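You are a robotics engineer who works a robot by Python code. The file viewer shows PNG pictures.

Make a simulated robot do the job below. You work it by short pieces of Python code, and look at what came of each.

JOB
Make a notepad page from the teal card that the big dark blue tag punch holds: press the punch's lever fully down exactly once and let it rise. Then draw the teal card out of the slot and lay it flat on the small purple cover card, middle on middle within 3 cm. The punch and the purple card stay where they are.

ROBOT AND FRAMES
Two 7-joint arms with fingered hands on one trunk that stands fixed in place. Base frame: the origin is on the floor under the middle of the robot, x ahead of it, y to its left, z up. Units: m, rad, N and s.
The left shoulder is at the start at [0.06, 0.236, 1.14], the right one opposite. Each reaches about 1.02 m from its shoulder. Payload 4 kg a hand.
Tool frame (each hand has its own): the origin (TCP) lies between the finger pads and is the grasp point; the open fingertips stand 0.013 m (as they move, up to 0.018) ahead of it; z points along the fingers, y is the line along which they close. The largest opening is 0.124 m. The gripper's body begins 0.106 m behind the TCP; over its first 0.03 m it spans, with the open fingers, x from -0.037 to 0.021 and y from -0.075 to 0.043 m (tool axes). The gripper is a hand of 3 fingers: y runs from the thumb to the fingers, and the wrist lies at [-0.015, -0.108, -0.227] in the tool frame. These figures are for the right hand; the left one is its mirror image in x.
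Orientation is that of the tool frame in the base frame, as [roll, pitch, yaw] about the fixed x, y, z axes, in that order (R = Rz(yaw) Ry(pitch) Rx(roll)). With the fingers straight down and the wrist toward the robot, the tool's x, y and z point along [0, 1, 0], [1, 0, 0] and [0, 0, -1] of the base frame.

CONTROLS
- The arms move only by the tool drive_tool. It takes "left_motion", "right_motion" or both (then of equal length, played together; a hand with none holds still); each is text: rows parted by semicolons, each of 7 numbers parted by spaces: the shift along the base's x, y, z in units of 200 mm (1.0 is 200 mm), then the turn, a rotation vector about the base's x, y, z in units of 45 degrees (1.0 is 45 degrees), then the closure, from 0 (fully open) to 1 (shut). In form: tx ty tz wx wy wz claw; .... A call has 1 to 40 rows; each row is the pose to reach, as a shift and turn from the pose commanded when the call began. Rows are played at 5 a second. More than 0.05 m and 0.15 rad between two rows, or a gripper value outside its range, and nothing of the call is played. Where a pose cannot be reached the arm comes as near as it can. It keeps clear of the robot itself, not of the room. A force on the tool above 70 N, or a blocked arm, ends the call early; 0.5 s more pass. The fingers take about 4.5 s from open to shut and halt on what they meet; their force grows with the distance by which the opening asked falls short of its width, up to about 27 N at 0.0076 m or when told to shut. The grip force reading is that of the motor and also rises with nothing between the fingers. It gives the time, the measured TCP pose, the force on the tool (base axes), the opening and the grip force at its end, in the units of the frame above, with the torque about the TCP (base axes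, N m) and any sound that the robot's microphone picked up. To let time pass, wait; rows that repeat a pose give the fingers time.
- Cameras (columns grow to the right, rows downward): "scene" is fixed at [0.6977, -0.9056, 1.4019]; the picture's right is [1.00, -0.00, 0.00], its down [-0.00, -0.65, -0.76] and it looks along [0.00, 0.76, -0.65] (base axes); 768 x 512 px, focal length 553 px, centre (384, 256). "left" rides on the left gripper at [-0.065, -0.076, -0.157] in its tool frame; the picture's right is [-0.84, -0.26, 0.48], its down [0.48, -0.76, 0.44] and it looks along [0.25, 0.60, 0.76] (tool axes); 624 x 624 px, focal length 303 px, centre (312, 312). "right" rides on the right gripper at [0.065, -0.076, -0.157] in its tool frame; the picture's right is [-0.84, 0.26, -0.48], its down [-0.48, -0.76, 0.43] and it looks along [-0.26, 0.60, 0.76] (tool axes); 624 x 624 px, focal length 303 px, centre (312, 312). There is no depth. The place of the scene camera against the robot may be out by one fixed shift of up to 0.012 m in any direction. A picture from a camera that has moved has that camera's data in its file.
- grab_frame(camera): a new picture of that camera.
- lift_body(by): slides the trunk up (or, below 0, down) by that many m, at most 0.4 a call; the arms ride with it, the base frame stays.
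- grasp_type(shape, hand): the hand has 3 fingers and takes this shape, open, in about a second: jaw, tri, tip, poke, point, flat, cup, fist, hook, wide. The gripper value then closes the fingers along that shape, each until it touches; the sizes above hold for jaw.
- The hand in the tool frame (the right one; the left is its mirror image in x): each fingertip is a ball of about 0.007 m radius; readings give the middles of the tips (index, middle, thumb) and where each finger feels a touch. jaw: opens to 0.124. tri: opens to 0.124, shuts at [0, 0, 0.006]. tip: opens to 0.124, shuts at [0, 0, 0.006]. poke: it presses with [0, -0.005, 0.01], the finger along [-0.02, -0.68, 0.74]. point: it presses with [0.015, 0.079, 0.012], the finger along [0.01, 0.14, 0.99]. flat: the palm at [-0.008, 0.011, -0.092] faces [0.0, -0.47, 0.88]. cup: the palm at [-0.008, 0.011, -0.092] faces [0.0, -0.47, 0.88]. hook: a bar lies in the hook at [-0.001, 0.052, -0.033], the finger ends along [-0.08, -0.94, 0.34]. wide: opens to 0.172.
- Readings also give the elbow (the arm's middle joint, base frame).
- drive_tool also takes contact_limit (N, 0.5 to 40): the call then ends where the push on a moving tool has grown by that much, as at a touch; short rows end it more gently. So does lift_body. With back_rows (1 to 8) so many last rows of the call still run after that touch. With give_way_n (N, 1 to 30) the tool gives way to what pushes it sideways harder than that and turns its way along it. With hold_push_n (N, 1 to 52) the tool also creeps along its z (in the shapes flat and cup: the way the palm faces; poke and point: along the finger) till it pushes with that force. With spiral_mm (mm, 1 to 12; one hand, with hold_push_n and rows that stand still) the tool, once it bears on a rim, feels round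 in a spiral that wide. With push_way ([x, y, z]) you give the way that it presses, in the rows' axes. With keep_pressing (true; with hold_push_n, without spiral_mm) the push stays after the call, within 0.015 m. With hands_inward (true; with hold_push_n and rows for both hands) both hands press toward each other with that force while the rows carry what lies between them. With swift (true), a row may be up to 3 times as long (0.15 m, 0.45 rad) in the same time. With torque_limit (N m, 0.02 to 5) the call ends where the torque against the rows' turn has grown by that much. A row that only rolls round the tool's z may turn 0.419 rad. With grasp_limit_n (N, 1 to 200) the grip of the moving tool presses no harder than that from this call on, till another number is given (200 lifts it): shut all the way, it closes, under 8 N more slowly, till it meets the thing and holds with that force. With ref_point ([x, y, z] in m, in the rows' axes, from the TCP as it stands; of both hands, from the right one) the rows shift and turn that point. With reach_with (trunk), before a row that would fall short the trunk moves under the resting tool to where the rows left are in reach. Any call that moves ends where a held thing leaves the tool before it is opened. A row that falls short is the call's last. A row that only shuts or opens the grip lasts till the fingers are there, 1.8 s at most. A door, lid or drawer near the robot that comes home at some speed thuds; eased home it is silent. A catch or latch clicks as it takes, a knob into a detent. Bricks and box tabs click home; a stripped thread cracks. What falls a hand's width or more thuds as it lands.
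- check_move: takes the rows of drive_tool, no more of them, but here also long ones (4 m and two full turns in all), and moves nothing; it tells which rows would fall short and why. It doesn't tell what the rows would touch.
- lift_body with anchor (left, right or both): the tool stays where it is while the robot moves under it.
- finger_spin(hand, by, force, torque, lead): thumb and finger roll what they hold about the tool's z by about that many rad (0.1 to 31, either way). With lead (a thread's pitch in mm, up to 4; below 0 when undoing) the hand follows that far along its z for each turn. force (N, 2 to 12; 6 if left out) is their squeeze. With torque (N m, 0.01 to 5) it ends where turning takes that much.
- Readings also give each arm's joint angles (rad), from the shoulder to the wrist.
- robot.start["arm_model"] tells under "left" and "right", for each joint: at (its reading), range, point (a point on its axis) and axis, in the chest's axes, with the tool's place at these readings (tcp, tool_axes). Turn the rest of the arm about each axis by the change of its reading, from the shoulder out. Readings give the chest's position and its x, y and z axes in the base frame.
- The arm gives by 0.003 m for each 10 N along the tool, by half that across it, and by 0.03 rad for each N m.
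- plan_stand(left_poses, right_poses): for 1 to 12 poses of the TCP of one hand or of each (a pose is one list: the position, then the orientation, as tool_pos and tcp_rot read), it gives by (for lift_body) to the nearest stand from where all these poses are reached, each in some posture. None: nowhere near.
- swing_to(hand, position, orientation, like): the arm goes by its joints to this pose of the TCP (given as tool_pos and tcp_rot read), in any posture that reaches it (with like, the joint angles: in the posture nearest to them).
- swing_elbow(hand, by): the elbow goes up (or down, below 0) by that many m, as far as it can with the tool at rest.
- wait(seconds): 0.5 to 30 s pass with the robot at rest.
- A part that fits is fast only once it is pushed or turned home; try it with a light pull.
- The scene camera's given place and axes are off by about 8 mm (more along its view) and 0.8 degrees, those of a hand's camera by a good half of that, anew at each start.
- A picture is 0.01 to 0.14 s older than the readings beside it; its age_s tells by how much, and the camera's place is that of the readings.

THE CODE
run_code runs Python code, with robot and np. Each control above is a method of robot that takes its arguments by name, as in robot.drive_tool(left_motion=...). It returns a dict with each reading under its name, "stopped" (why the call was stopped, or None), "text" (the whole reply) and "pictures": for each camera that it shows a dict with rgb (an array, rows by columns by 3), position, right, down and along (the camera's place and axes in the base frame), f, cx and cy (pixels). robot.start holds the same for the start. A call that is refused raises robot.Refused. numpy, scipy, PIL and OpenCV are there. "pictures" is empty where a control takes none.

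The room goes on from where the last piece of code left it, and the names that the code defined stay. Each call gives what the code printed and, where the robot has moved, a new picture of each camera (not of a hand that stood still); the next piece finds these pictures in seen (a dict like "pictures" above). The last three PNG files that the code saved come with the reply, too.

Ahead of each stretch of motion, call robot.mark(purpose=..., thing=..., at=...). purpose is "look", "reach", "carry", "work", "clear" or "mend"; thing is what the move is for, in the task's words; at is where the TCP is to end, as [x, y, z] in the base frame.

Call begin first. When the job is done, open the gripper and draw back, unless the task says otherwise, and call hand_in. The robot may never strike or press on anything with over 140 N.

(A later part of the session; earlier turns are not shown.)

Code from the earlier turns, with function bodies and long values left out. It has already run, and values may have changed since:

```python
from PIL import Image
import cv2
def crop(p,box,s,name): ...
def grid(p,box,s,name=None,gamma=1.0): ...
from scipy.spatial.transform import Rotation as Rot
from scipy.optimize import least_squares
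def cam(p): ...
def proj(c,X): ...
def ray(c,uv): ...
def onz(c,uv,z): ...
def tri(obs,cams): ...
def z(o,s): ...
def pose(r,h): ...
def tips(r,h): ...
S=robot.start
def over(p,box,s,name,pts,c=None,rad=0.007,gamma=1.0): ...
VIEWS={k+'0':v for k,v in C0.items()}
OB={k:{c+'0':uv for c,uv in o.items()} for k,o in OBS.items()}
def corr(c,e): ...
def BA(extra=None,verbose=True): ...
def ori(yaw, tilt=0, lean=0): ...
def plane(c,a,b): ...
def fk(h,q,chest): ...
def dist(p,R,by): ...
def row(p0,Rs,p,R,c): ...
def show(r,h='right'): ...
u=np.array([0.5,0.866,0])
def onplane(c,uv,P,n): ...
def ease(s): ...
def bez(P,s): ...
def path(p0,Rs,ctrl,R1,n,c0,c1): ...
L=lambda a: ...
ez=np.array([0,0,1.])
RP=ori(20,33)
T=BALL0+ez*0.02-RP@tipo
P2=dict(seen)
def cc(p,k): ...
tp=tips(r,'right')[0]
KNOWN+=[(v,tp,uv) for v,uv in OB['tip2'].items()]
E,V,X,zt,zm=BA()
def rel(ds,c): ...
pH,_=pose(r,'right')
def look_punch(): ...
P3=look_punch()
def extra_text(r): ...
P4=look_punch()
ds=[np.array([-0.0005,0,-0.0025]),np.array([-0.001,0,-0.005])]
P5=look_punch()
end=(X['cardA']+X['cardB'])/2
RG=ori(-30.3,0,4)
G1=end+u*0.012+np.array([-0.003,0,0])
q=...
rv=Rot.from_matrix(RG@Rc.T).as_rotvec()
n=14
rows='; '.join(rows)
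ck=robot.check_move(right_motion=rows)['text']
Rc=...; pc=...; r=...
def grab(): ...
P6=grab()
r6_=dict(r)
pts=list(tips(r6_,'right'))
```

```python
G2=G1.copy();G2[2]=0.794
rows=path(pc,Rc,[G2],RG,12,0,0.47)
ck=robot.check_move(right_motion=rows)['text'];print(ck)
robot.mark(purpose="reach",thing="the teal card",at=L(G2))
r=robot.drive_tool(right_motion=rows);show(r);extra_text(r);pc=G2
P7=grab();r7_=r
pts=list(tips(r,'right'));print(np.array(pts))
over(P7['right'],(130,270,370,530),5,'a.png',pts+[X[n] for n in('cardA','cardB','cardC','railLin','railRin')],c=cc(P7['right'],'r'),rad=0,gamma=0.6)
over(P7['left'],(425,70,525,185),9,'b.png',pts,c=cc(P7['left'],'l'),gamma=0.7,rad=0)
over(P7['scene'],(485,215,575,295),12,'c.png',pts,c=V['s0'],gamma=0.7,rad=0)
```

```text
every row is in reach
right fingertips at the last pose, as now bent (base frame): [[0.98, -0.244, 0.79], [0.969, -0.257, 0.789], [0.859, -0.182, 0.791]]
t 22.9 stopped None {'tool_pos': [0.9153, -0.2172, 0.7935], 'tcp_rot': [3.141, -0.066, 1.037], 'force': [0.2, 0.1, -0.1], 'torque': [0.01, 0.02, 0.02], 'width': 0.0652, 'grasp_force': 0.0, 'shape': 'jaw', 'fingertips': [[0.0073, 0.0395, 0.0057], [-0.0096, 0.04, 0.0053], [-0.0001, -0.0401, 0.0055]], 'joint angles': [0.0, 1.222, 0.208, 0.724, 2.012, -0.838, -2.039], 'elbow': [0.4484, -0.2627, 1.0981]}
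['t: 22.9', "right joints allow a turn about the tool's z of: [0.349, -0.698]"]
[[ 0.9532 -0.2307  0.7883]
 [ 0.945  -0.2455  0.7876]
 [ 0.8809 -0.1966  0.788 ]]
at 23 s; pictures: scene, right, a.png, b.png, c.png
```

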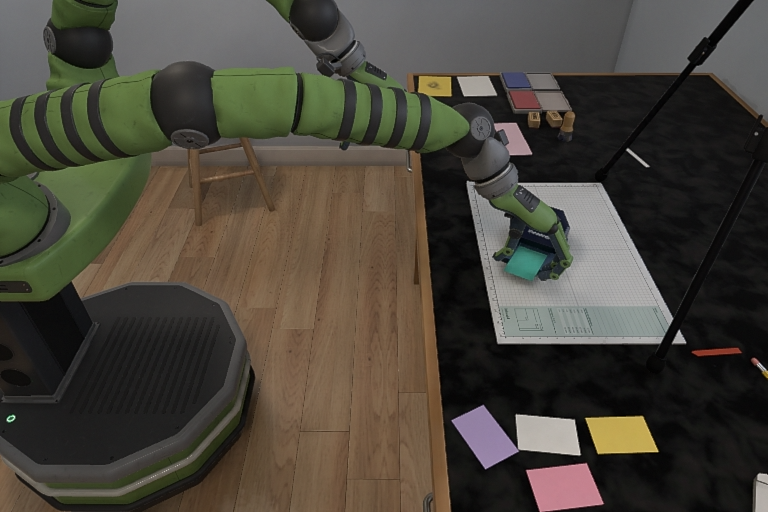

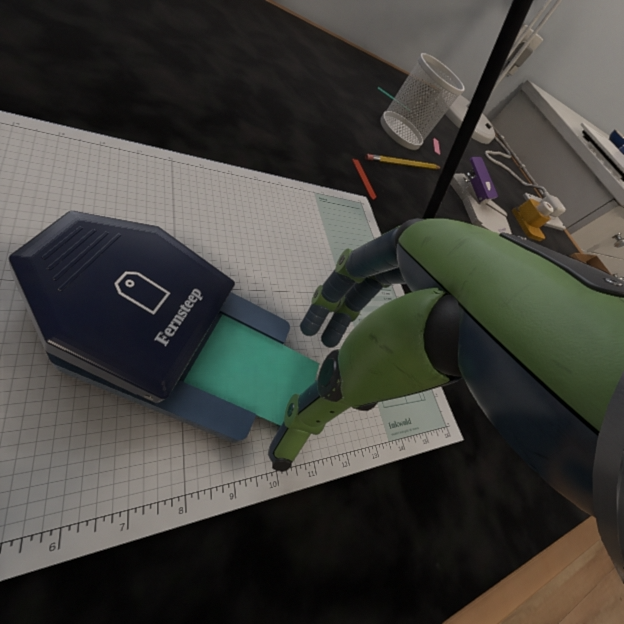

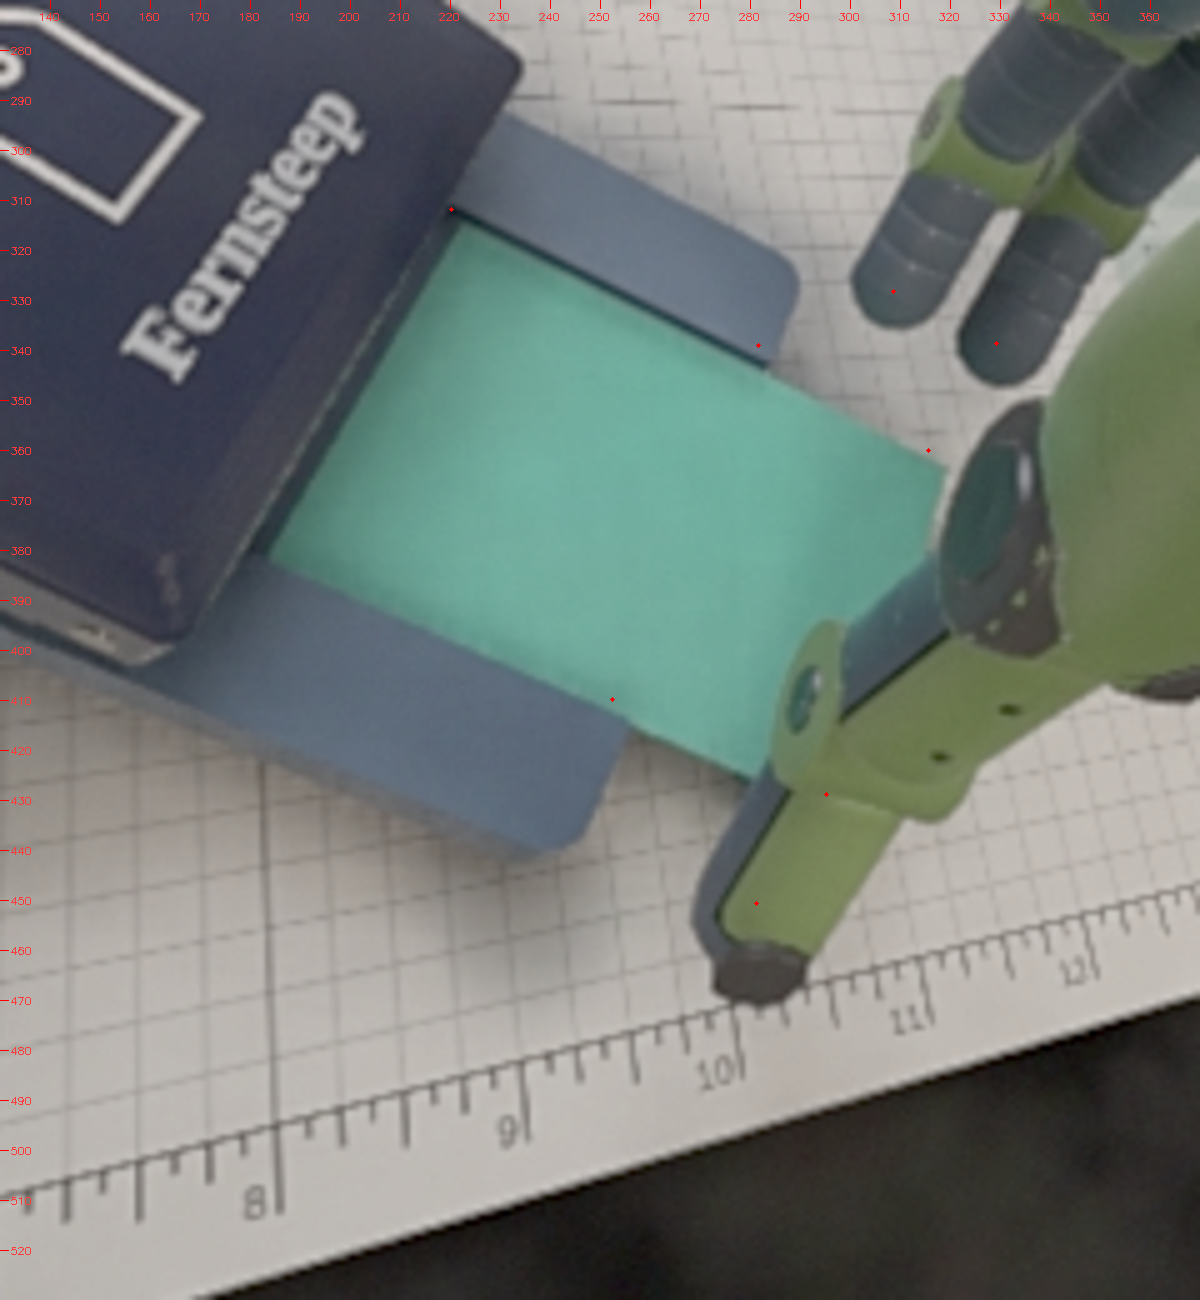

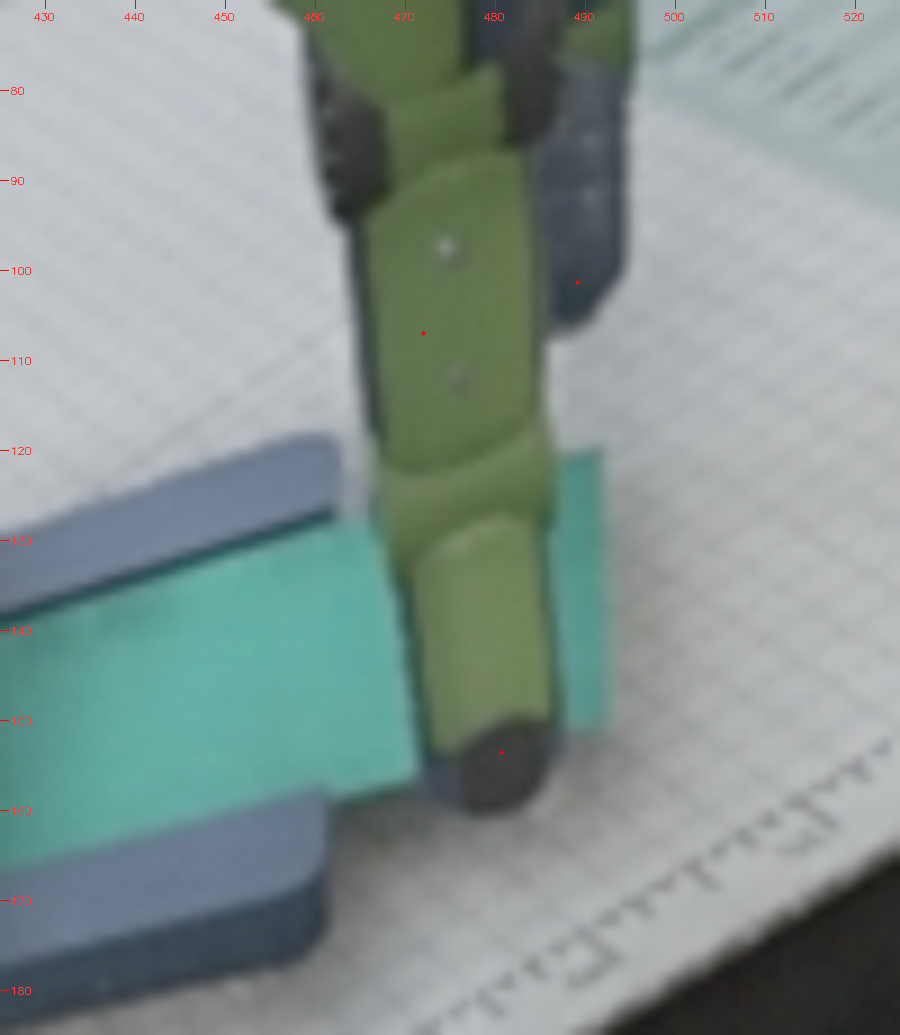

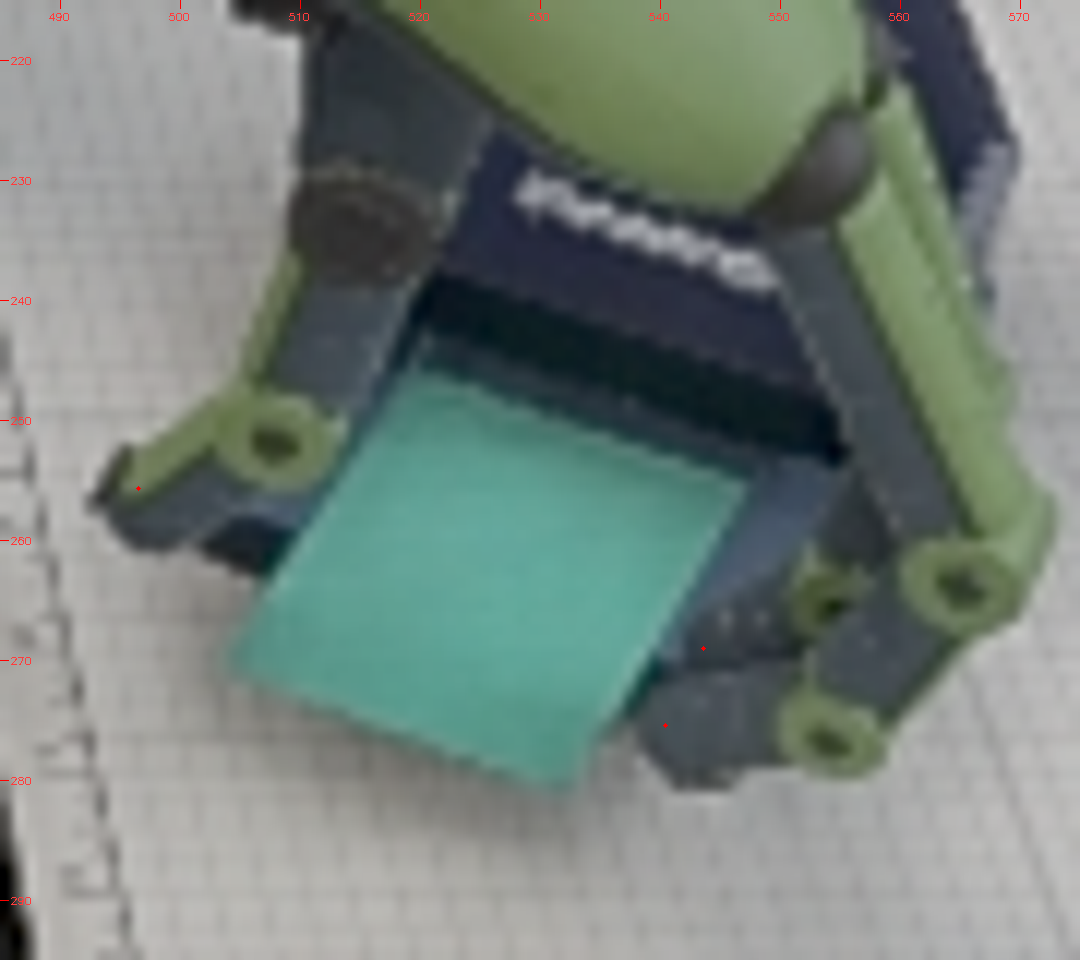

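```python
VIEWS['r6']=cam(P6['right']);VIEWS['r7']=cam(P7['right'])
r5=z((110,230),4);r6=z((130,270),5);l6=z((425,70),9);s6=z((485,215),12)
for n,uv in dict(hole=r5(96,358),cardA=r5(673,848),cardB=r5(753,602),cardC=r5(413,436),levHR=r5(456,331),railLin=r5(523,784),railRin=r5(627,526),text=r5(260,462)).items(): OB[n]['r6']=uv
for n,uv in dict(cardB=r6(948,466),cardC=r6(462,222),levHR=r6(524,66),railLin=r6(630,719),railRin=r6(769,359),text=r6(243,233)).items(): OB[n]['r7']=uv
OB['mid7']=dict(r7=r6(1003,341),l1=l6(573,282),s0=s6(688,728))
OB['ind7']=dict(r7=r6(897,283),s0=s6(724,645))
OB['thu7']=dict(r7=r6(750,912),l1=l6(492,745),s0=s6(155,500))
KNOWN=[k for k in KNOWN if not (k[0] in('r0','l0') and k[2][1]>500)]
E,V,X,zt,zm=BA(verbose=False);print(E,zt,zm)
end=(X['cardA']+X['cardB'])/2
w=X['cardB']-X['cardA'];w[2]=0;w/=np.linalg.norm(w);u=np.cross(ez,w);print(u,end)
def loc(P): return np.round(np.array([(P-end)@u,(P-end)@w,P[2]-end[2]])*1000,1)
for n in('cardA','cardB','cardC','railLin','railRin','mid7','ind7','thu7'): print(n,X[n],loc(X[n]),{v:np.round(proj(V[v],X[n])-uv,1).tolist() for v,uv in OB[n].items()})
print('read',[loc(p) for p in tips(r,'right')])
p,R=pose(r,'right')
for nm,v,uv,x in [('IP','r7',r6(803,698),0.009),('MCP','r7',r6(990,505),0.012),('IP','s0',s6(272,442),-0.009),('MCP','s0',s6(362,238),-0.012),('tip','s0',s6(155,500),0),('tip','r7',r6(750,912),0),('nail','s0',s6(90,502),0),('iDIP','r7',r6(927,122),0.015),('mDIP','s0',s6(829,741),-0.018),('mPIP','s0',s6(958,587),-0.02),('mtip','s0',s6(688,728),-0.0096)]:
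    print(nm,v,loc(onplane(V[v],uv,p+R[:,0]*x,R[:,0])))
```

```text
{'s': array([-0.0023,  0.0045,  0.0019, -0.0058,  0.0102,  0.0026]), 'l': array([-0.0037, -0.0004,  0.0047, -0.0039,  0.0079, -0.0095]), 'r': array([ 0.0006, -0.0011, -0.0037,  0.0042, -0.0023,  0.0043])} 0.7615378686356586 0.7640999254462091
[ 0.51    0.8602 -0.    ] [ 0.91   -0.2278  0.7723]
cardA [ 0.8879 -0.2147  0.7724] [ -0.  -25.7   0.1] {'s0': [-0.6, 0.5], 'l0': [0.1, 0.1], 'r0': [0.4, 0.5], 'l1': [0.1, -0.1], 'r1': [-0.3, -1.3], 'r6': [-0.2, -0.2]}
cardB [ 0.932  -0.2409  0.7721] [-0.  25.7 -0.1] {'s0': [-0.2, -0.2], 'l0': [-0.1, 0.2], 'r0': [0.4, 0.6], 'l1': [0.6, -0.2], 'r1': [0.3, -0.5], 'r6': [-0.0, -0.7], 'r7': [-0.8, 0.4]}
cardC [ 0.9712 -0.175   0.7732] [76.6 25.7  0.9] {'s0': [0.2, -0.1], 'l0': [-0.6, -0.1], 'l1': [0.1, -0.1], 'r2': [0.1, 0.1], 'r6': [0.2, -0.2], 'r7': [-0.6, 0.3]}
railLin [ 0.9034 -0.1882  0.7751] [ 30.7 -25.9   2.9] {'l0': [-0.5, -0.4], 'r0': [-0.1, 0.5], 's0': [-0.6, 0.0], 'l1': [0.2, -0.4], 'r6': [0.2, -0.5], 'r7': [-0.4, 0.4]}
railRin [ 0.9489 -0.2152  0.7751] [30.7 27.   2.9] {'l0': [-0.5, 0.8], 'r0': [0.4, 0.3], 's0': [0.0, -0.1], 'l1': [-0.3, -0.5], 'r6': [0.5, 0.0], 'r7': [-0.1, 0.2]}
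mid7 [ 0.9449 -0.2454  0.7879] [ 2.7 39.  15.6] {'r7': [-0.5, 0.4], 'l1': [-0.2, -2.0], 's0': [-0.1, 0.6]}
ind7 [ 0.9533 -0.2295  0.7903] [20.7 38.2 18. ] {'r7': [0.0, 0.1], 's0': [0.3, -0.1]}
thu7 [ 0.8797 -0.1952  0.7874] [ 12.6 -42.7  15.1] {'r7': [0.5, -0.2], 'l1': [-0.4, 0.7], 's0': [-0.6, -0.3]}
read [array([19.6, 38.7, 16. ]), array([ 2.7, 39.2, 15.3]), array([ 12.1, -40.9,  15.7])]
IP r7 [ 20.1 -25.3  33.3]
MCP r7 [ 20.5 -15.8  71.5]
IP s0 [  1.5 -23.8  41.4]
MCP s0 [ -4.3 -15.4  84.2]
tip s0 [ 12.2 -41.6  15.3]
tip r7 [ 12.3 -42.5  13.6]
nail s0 [ 12.5 -50.9  10.6]
iDIP r7 [26.6 58.9 27.1]
mDIP s0 [-6.8 58.5 31.3]
mPIP s0 [-11.1  69.6  66.6]
mtip s0 [ 2.6 38.9 17. ]
at 23 s; pictures: none, as the robot has not moved
```

```python
RG3=ori(-30.3,0.7,1.0)
G3=pc+u*0.0023-ez*0.015
rows=path(pc,Rc,[G3],RG3,6,0.47,0.50)
ck=robot.check_move(right_motion=rows)['text'];print(ck)
robot.mark(purpose="reach",thing="the teal card",at=L(G3))
r=robot.drive_tool(right_motion=rows,contact_limit=3,grasp_limit_n=4);show(r);extra_text(r);pc,Rc=G3,RG3
def look_card(r):
    P=grab();pts=list(tips(r,'right'));print('read',[loc(p) for p in pts])
    p,R=pose(r,'right')
    if r.get('right_touch'): print('touch',[None if t is None else loc(p+R@np.array(t)) for t in r['right_touch']])
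    over(P['right'],(210,290,370,480),6,'a.png',pts,c=cc(P['right'],'r'),rad=0,gamma=0.6)
    over(P['left'],(425,80,525,185),9,'b.png',pts,c=cc(P['left'],'l'),gamma=0.7,rad=0)
    over(P['scene'],(485,225,575,305),12,'c.png',pts,c=V['s0'],gamma=0.7,rad=0)
    return P
P8=look_card(r);r8_=r
```

```text
every row is in reach
right fingertips at the last pose, as now bent (base frame): [[0.956, -0.227, 0.775], [0.948, -0.242, 0.775], [0.883, -0.194, 0.773]]
t 24.6 stopped None {'tool_pos': [0.9176, -0.2136, 0.7796], 'tcp_rot': [3.13, -0.016, 1.041], 'force': [0.7, -0.3, -0.2], 'torque': [0.01, 0.0, 0.02], 'width': 0.0633, 'grasp_force': 0.0, 'shape': 'jaw', 'fingertips': [[0.0072, 0.0383, 0.0056], [-0.0088, 0.038, 0.0046], [-0.0001, -0.0401, 0.0055]], 'joint angles': [-0.021, 1.272, 0.192, 0.665, 1.991, -0.871, -2.051], 'elbow': [0.45, -0.2501, 1.0823]}
['t: 24.6', "right joints allow a turn about the tool's z of: [0.175, -0.698]"]
read [array([23.6, 37.6,  2.3]), array([ 7.6, 37.4,  3. ]), array([ 15.9, -40.7,   1.4])]
at 25 s; pictures: scene, right, a.png, b.png, c.png
```

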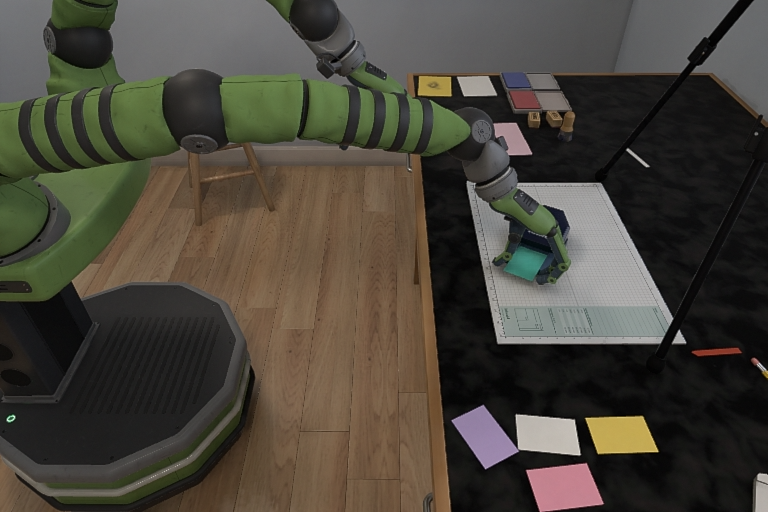

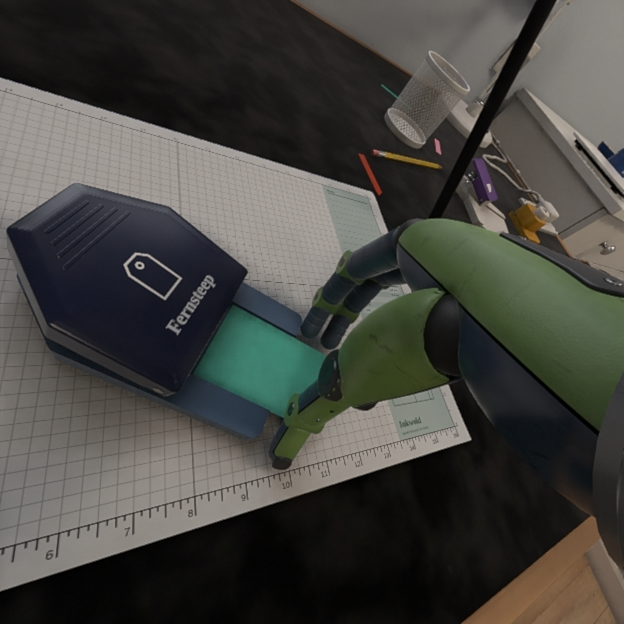

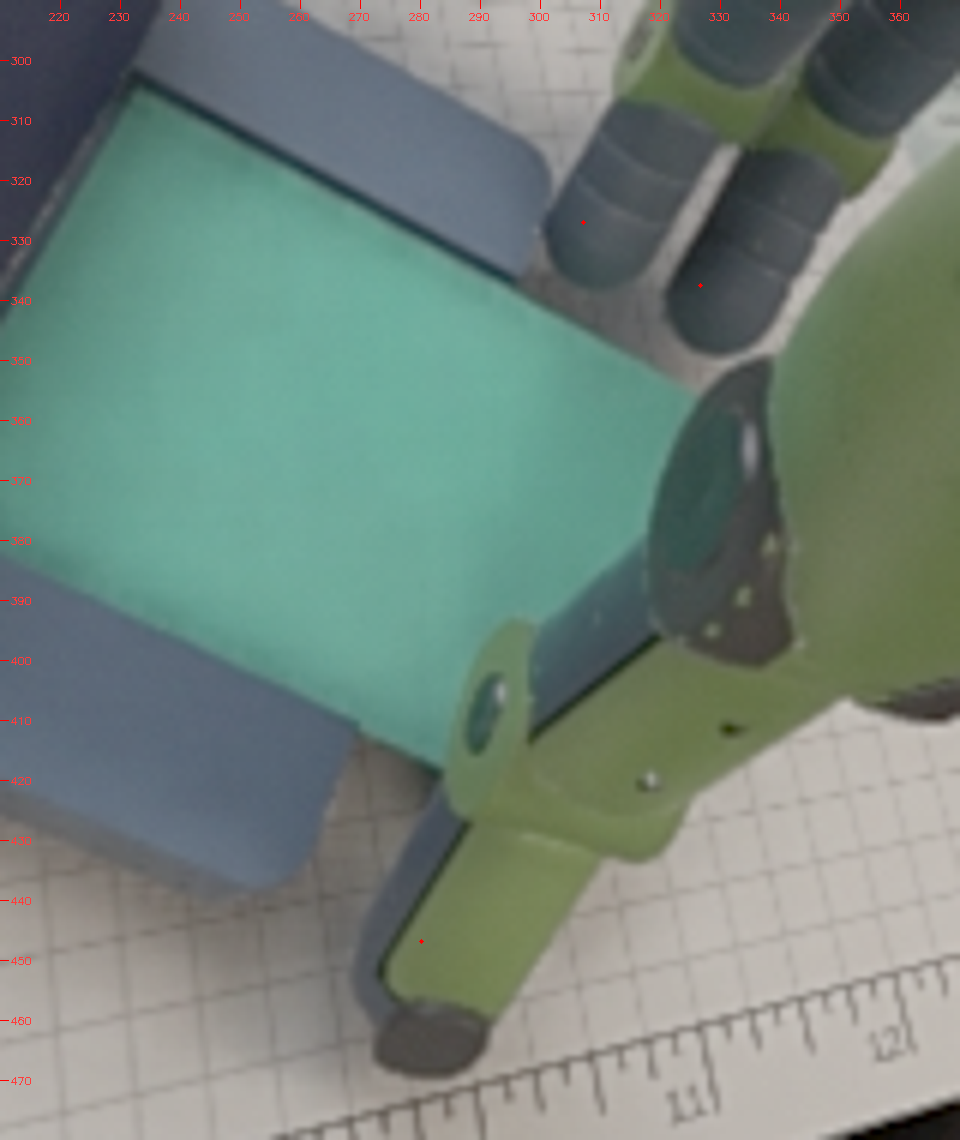

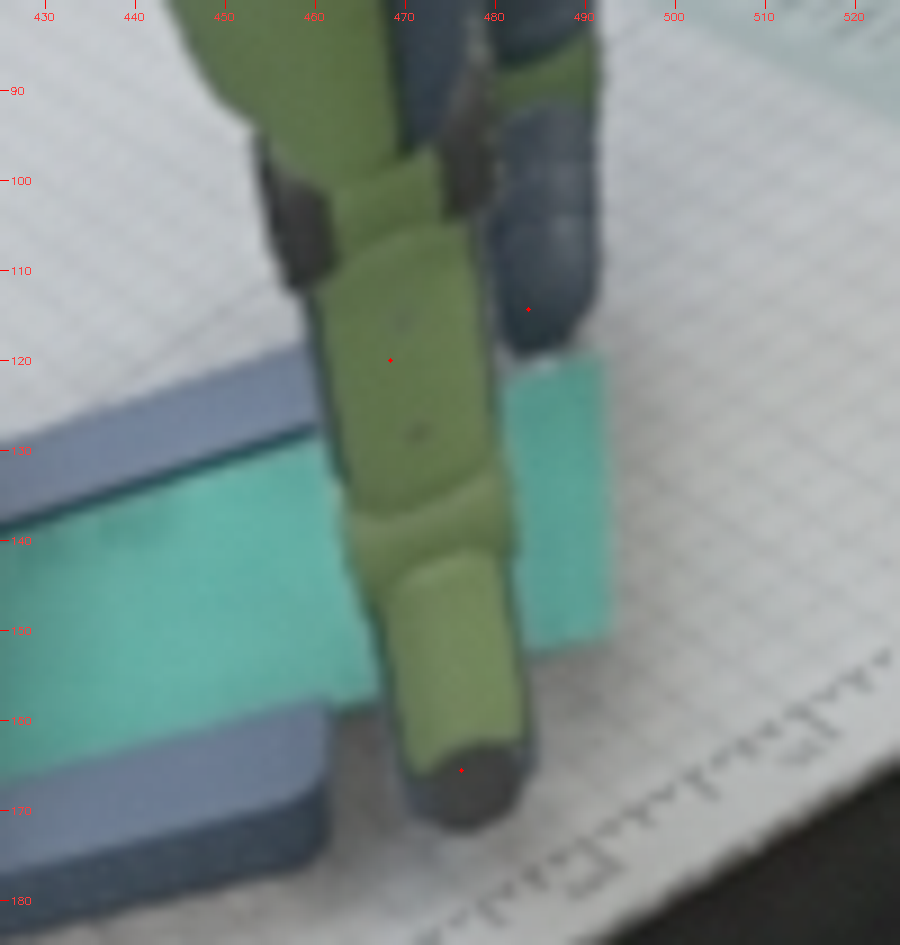

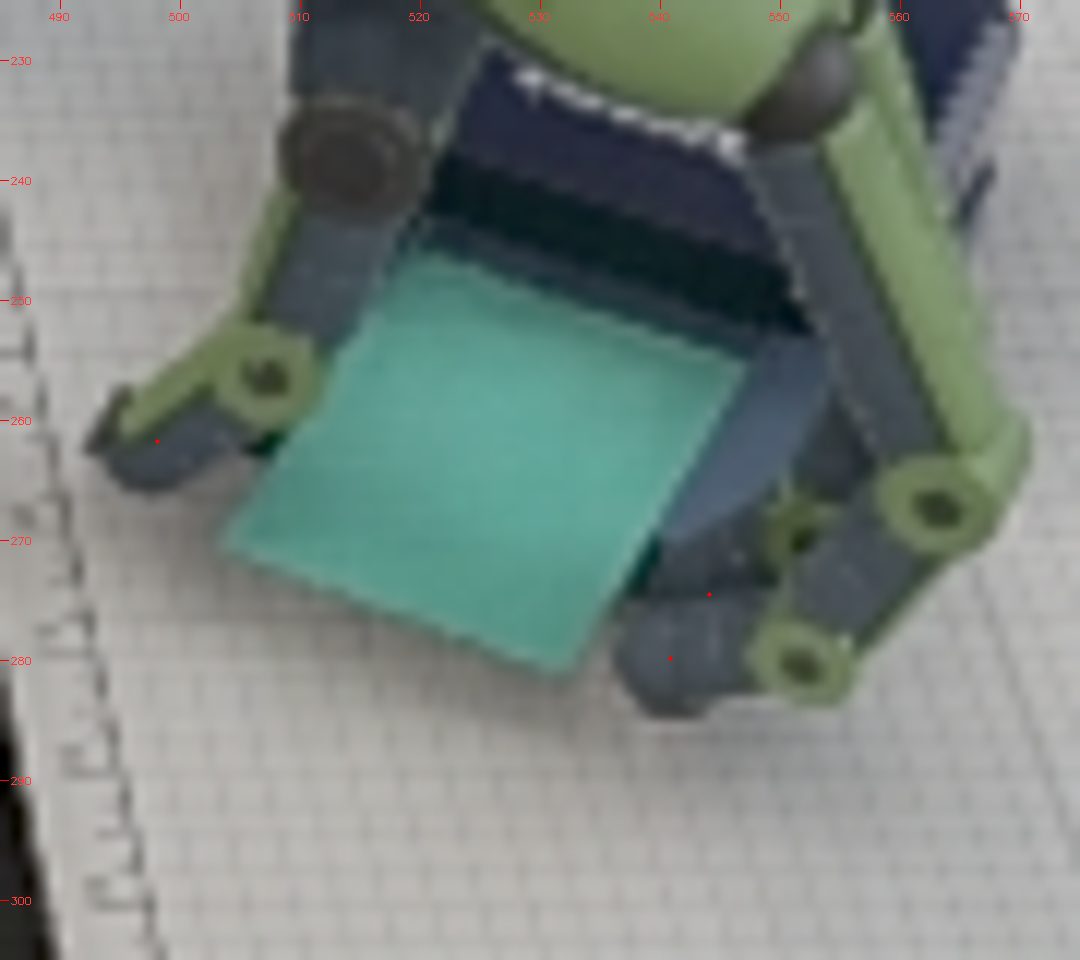

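```python
r8=z((210,290),6);l8=z((425,80),9);s8=z((485,225),12)
def refine(c,ob):
    f=lambda e: np.r_[np.concatenate([(proj(corr(c,e),X[n])-uv)/0.6 for n,uv in ob.items()]),e[:3]/0.0015,e[3:]/0.005]
    s=least_squares(f,np.zeros(6),x_scale=0.001);print('refine',s.x,np.round(s.fun[:-6]*0.6,1));return corr(c,s.x)
c8=refine(cc(P8['right'],'r'),dict(cardC=r8(139,85),railRin=r8(521,276),railLin=r8(361,723),hole=(139.8,265.5),levHR=(247.3,271.8),matNL=(471.5,440),matNR=(373.5,191)))
VV=dict(V,r8=c8)
for nm,o in dict(mid=dict(r8=r8(718,304),l1=l8(540,308),s0=s8(666,662)),thu=dict(r8=r8(415,968),l1=l8(467,772),s0=s8(152,445))).items():
    Q=tri(o,VV);print(nm,loc(Q),{v:np.round(proj(VV[v],Q)-uv,1).tolist() for v,uv in o.items()})
    for a,b in(('r8','s0'),('l1','s0'),('r8','l1')): print('  ',a,b,loc(tri({a:o[a],b:o[b]},VV)))
for h in(0,2,4): print('ind',loc(onz(c8,r8(598,240),end[2]+h/1000)))
```

```text
refine [-0.0009 -0.0007 -0.0004  0.0002  0.0038 -0.0048] [-0.2  0.5  0.2 -0.8  0.1  0.2 -0.7  0.2  0.9 -0.6 -0.5 -0.3  0.5  0.8]
mid [ 6.9 36.5  1.9] {'r8': [-0.7, -0.1], 'l1': [-0.1, -0.7], 's0': [-0.4, 0.2]}
   r8 s0 [ 6.8 36.7  2.5]
   l1 s0 [ 7.3 36.6  1.5]
   r8 l1 [ 6.6 36.7  1.3]
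thu [ 16.6 -42.1  -0.6] {'r8': [1.2, -0.9], 'l1': [-0.7, 0.4], 's0': [-0.3, 0.0]}
   r8 s0 [ 17.2 -42.3  -0.9]
   l1 s0 [ 16.2 -41.8  -0.3]
   r8 l1 [ 16.5 -42.5  -0.5]
ind [22.4 37.8  0. ]
ind [23.1 36.4  2. ]
ind [23.8 34.9  4. ]
at 25 s; pictures: none, as the robot has not moved
```

```python
d=-u*0.001+w*0.0007-ez*0.0008
robot.mark(purpose="reach",thing="the teal card",at=L(pc+d))
r=robot.drive_tool(right_motion=rel([d*0.6,d,d,d],[0.53,0.56,0.65,0.65]),grasp_limit_n=4);show(r);extra_text(r);pc=pc+d
P9=look_card(r);r9_=r
```

```text
t 26.8 stopped None {'tool_pos': [0.9169, -0.2165, 0.7802], 'tcp_rot': [3.129, -0.017, 1.038], 'force': [-2.2, 0.2, 2.9], 'mean force': [-0.9, 0.02, 1.88], 'torque': [0.01, -0.03, -0.02], 'width': 0.0439, 'grasp_force': 3.1, 'shape': 'jaw', 'fingertips': [[0.0077, 0.0272, 0.0037], [-0.0091, 0.0277, 0.0041], [-0.0005, -0.0278, 0.0075]], 'touch': [[0.0104, 0.0257, 0.0091], None, [0.0011, -0.0236, 0.0124]], 'joint angles': [-0.019, 1.272, 0.194, 0.663, 1.991, -0.871, -2.053], 'elbow': [0.4506, -0.2505, 1.0771]}
['t: 26.8', "right joints allow a turn about the tool's z of: [0.175, -0.698]"]
read [array([21.1, 27.4,  4.7]), array([ 4.3, 28. ,  4. ]), array([ 12.8, -27.5,   0.1])]
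touch [array([23.9, 26. , -0.7]), None, array([ 14.5, -23.3,  -4.7])]
at 27 s; pictures: scene, right, a.png, b.png, c.png
```

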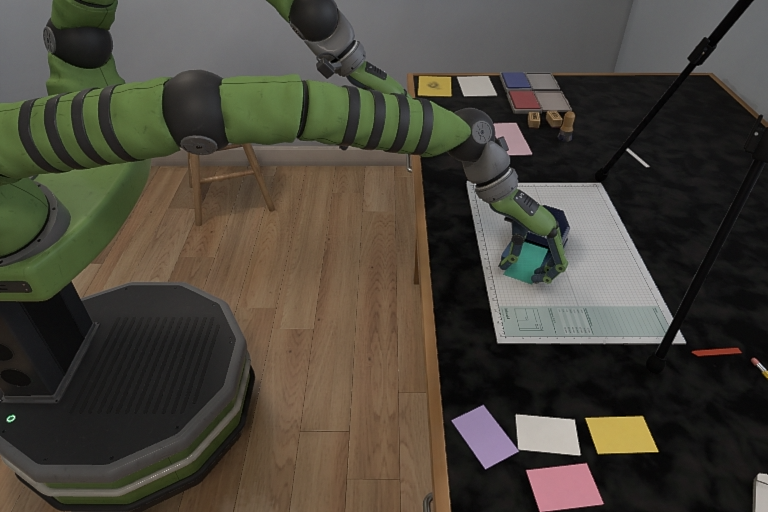

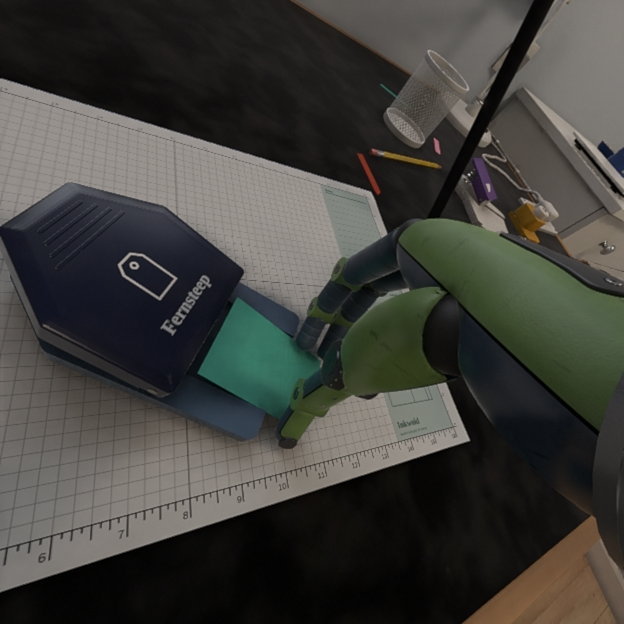

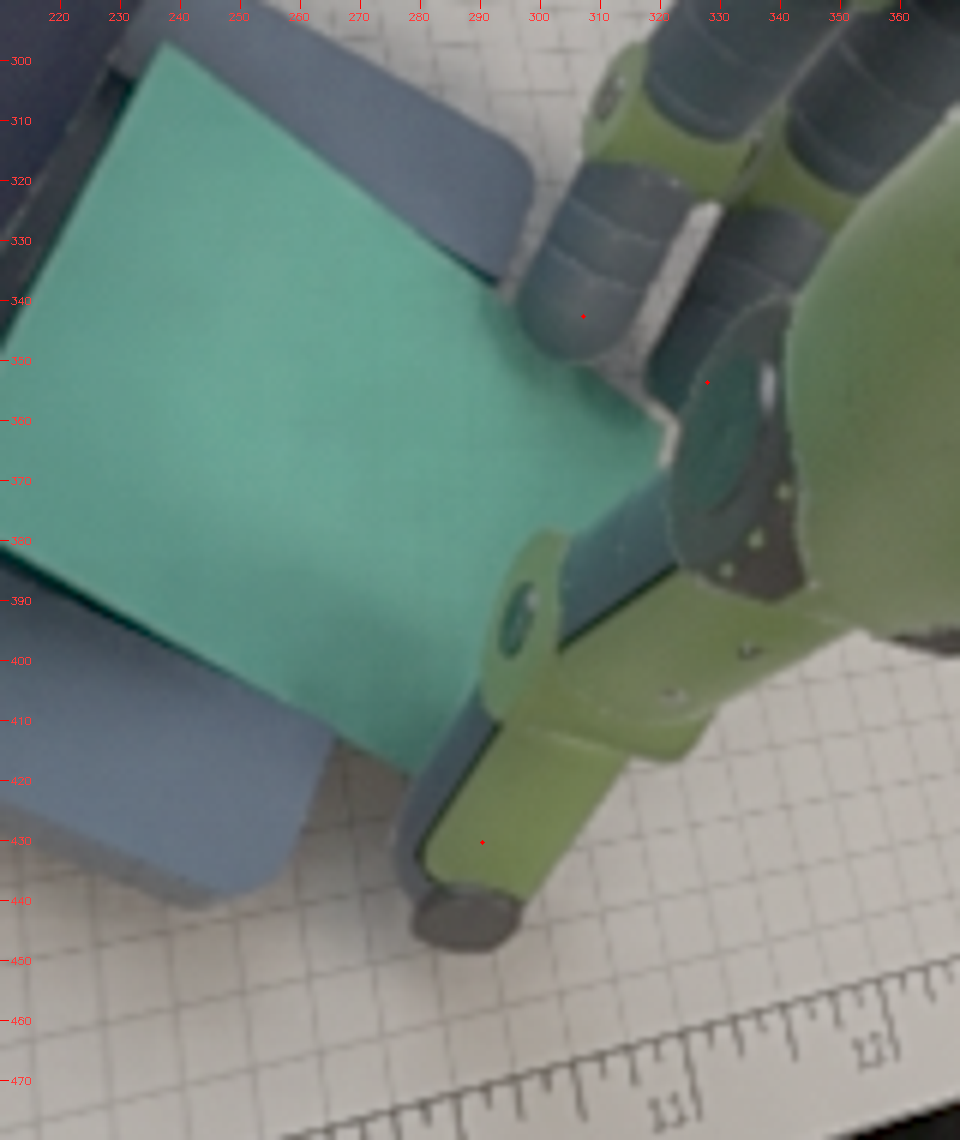

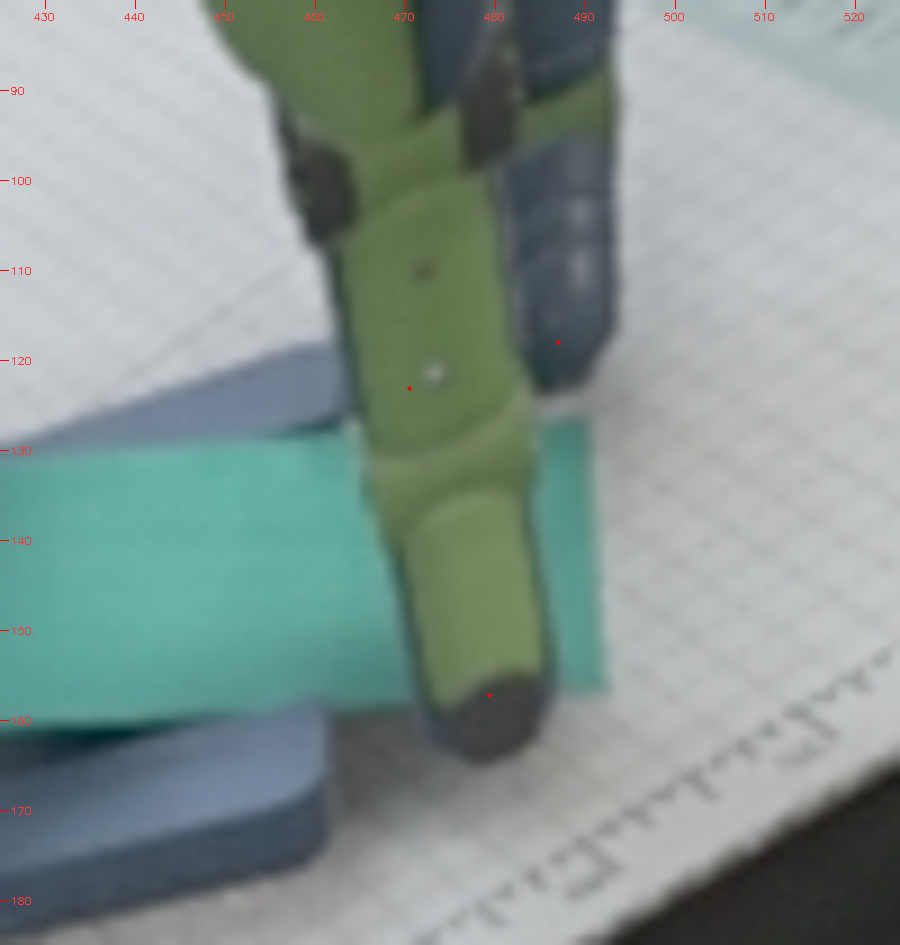

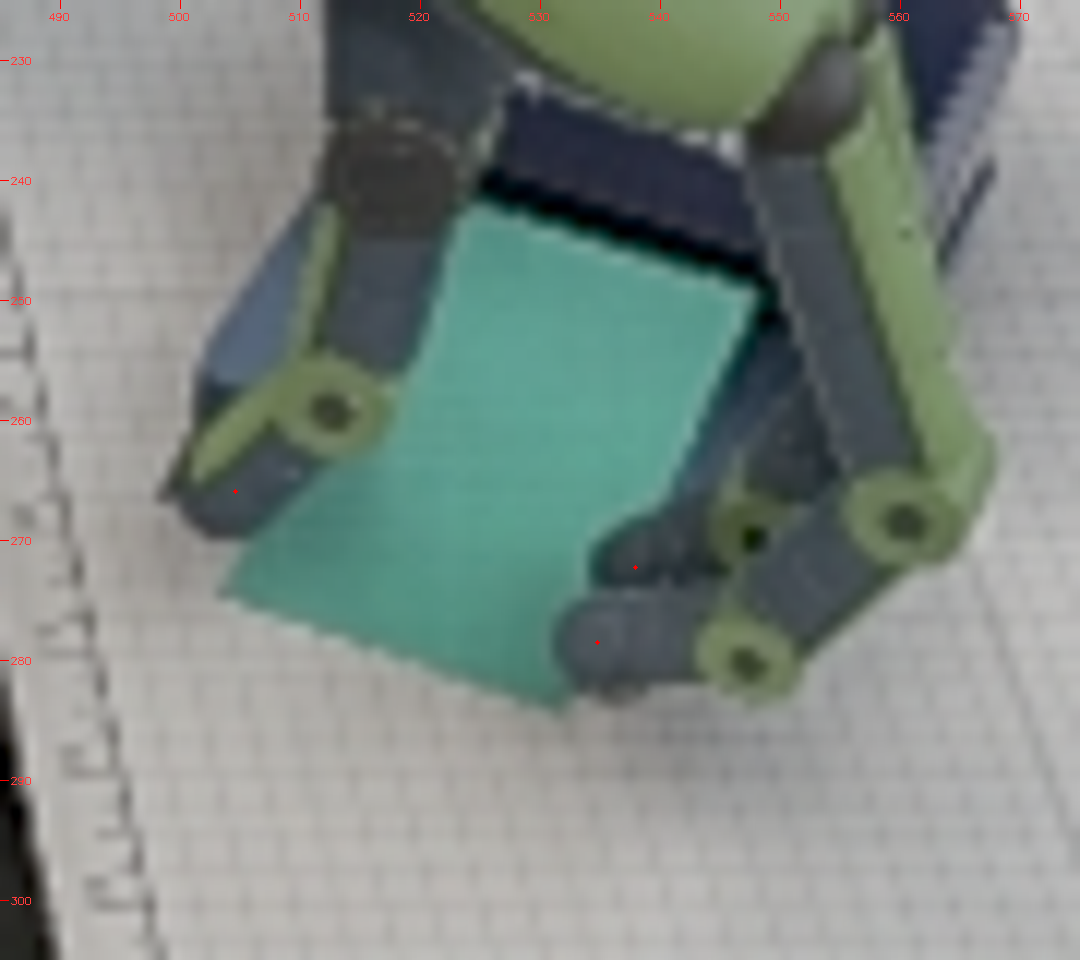

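```python
P10=grab()
grid(P10['right'],(170,270,350,460),6,'a.png',gamma=0.5)
grid(P10['left'],(395,105,505,190),11,'b.png',gamma=0.6)
grid(P2['right'],(260,490,420,624),7,'c.png',gamma=0.45)
for k in P10: print(k,np.abs(cv2.GaussianBlur(P10[k]['rgb'].astype(float)-P9[k]['rgb'],(5,5),0)).max())
print('A',loc(tri(dict(l1=l8(610,692),s0=s8(217,595)),V)),'B',loc(tri(dict(l1=l8(588,417),s0=s8(565,716)),V)))
print('A0',loc(tri(dict(l1=l8(616,636),s0=s8(218,547)),V)),'B0',loc(tri(dict(l1=l8(604,351),s0=s8(565,683)),V)))
c9=refine(cc(P9['right'],'r'),dict(railRin=r8(503,279),railLin=r8(337,728),hole=(134.3,265.5),levHR=(243.8,272),matNL=(470,441),matNR=(373,190.5)))
print('C',loc(tri(dict(r9=r8(165,40),s0=s8(765,290)),dict(V,r9=c9))))
```

```text
left 30.296875
right 35.375
scene 2.18359375
A [  1.2 -24.5  -9.3] B [ 2.3 26.2 -9. ]
A0 [  0.4 -25.5  -0.2] B0 [-0.1 25.9 -0.6]
refine [ 0.0005  0.0009 -0.0005  0.0016  0.0039 -0.0013] [ 0.2 -0.8  0.2  0.5 -0.8  0.5  0.9 -0.6 -0.5 -0.3  0.2  0.8]
C [75.3 25.4 14.8]
at 27 s; pictures: a.png, b.png, c.png
```

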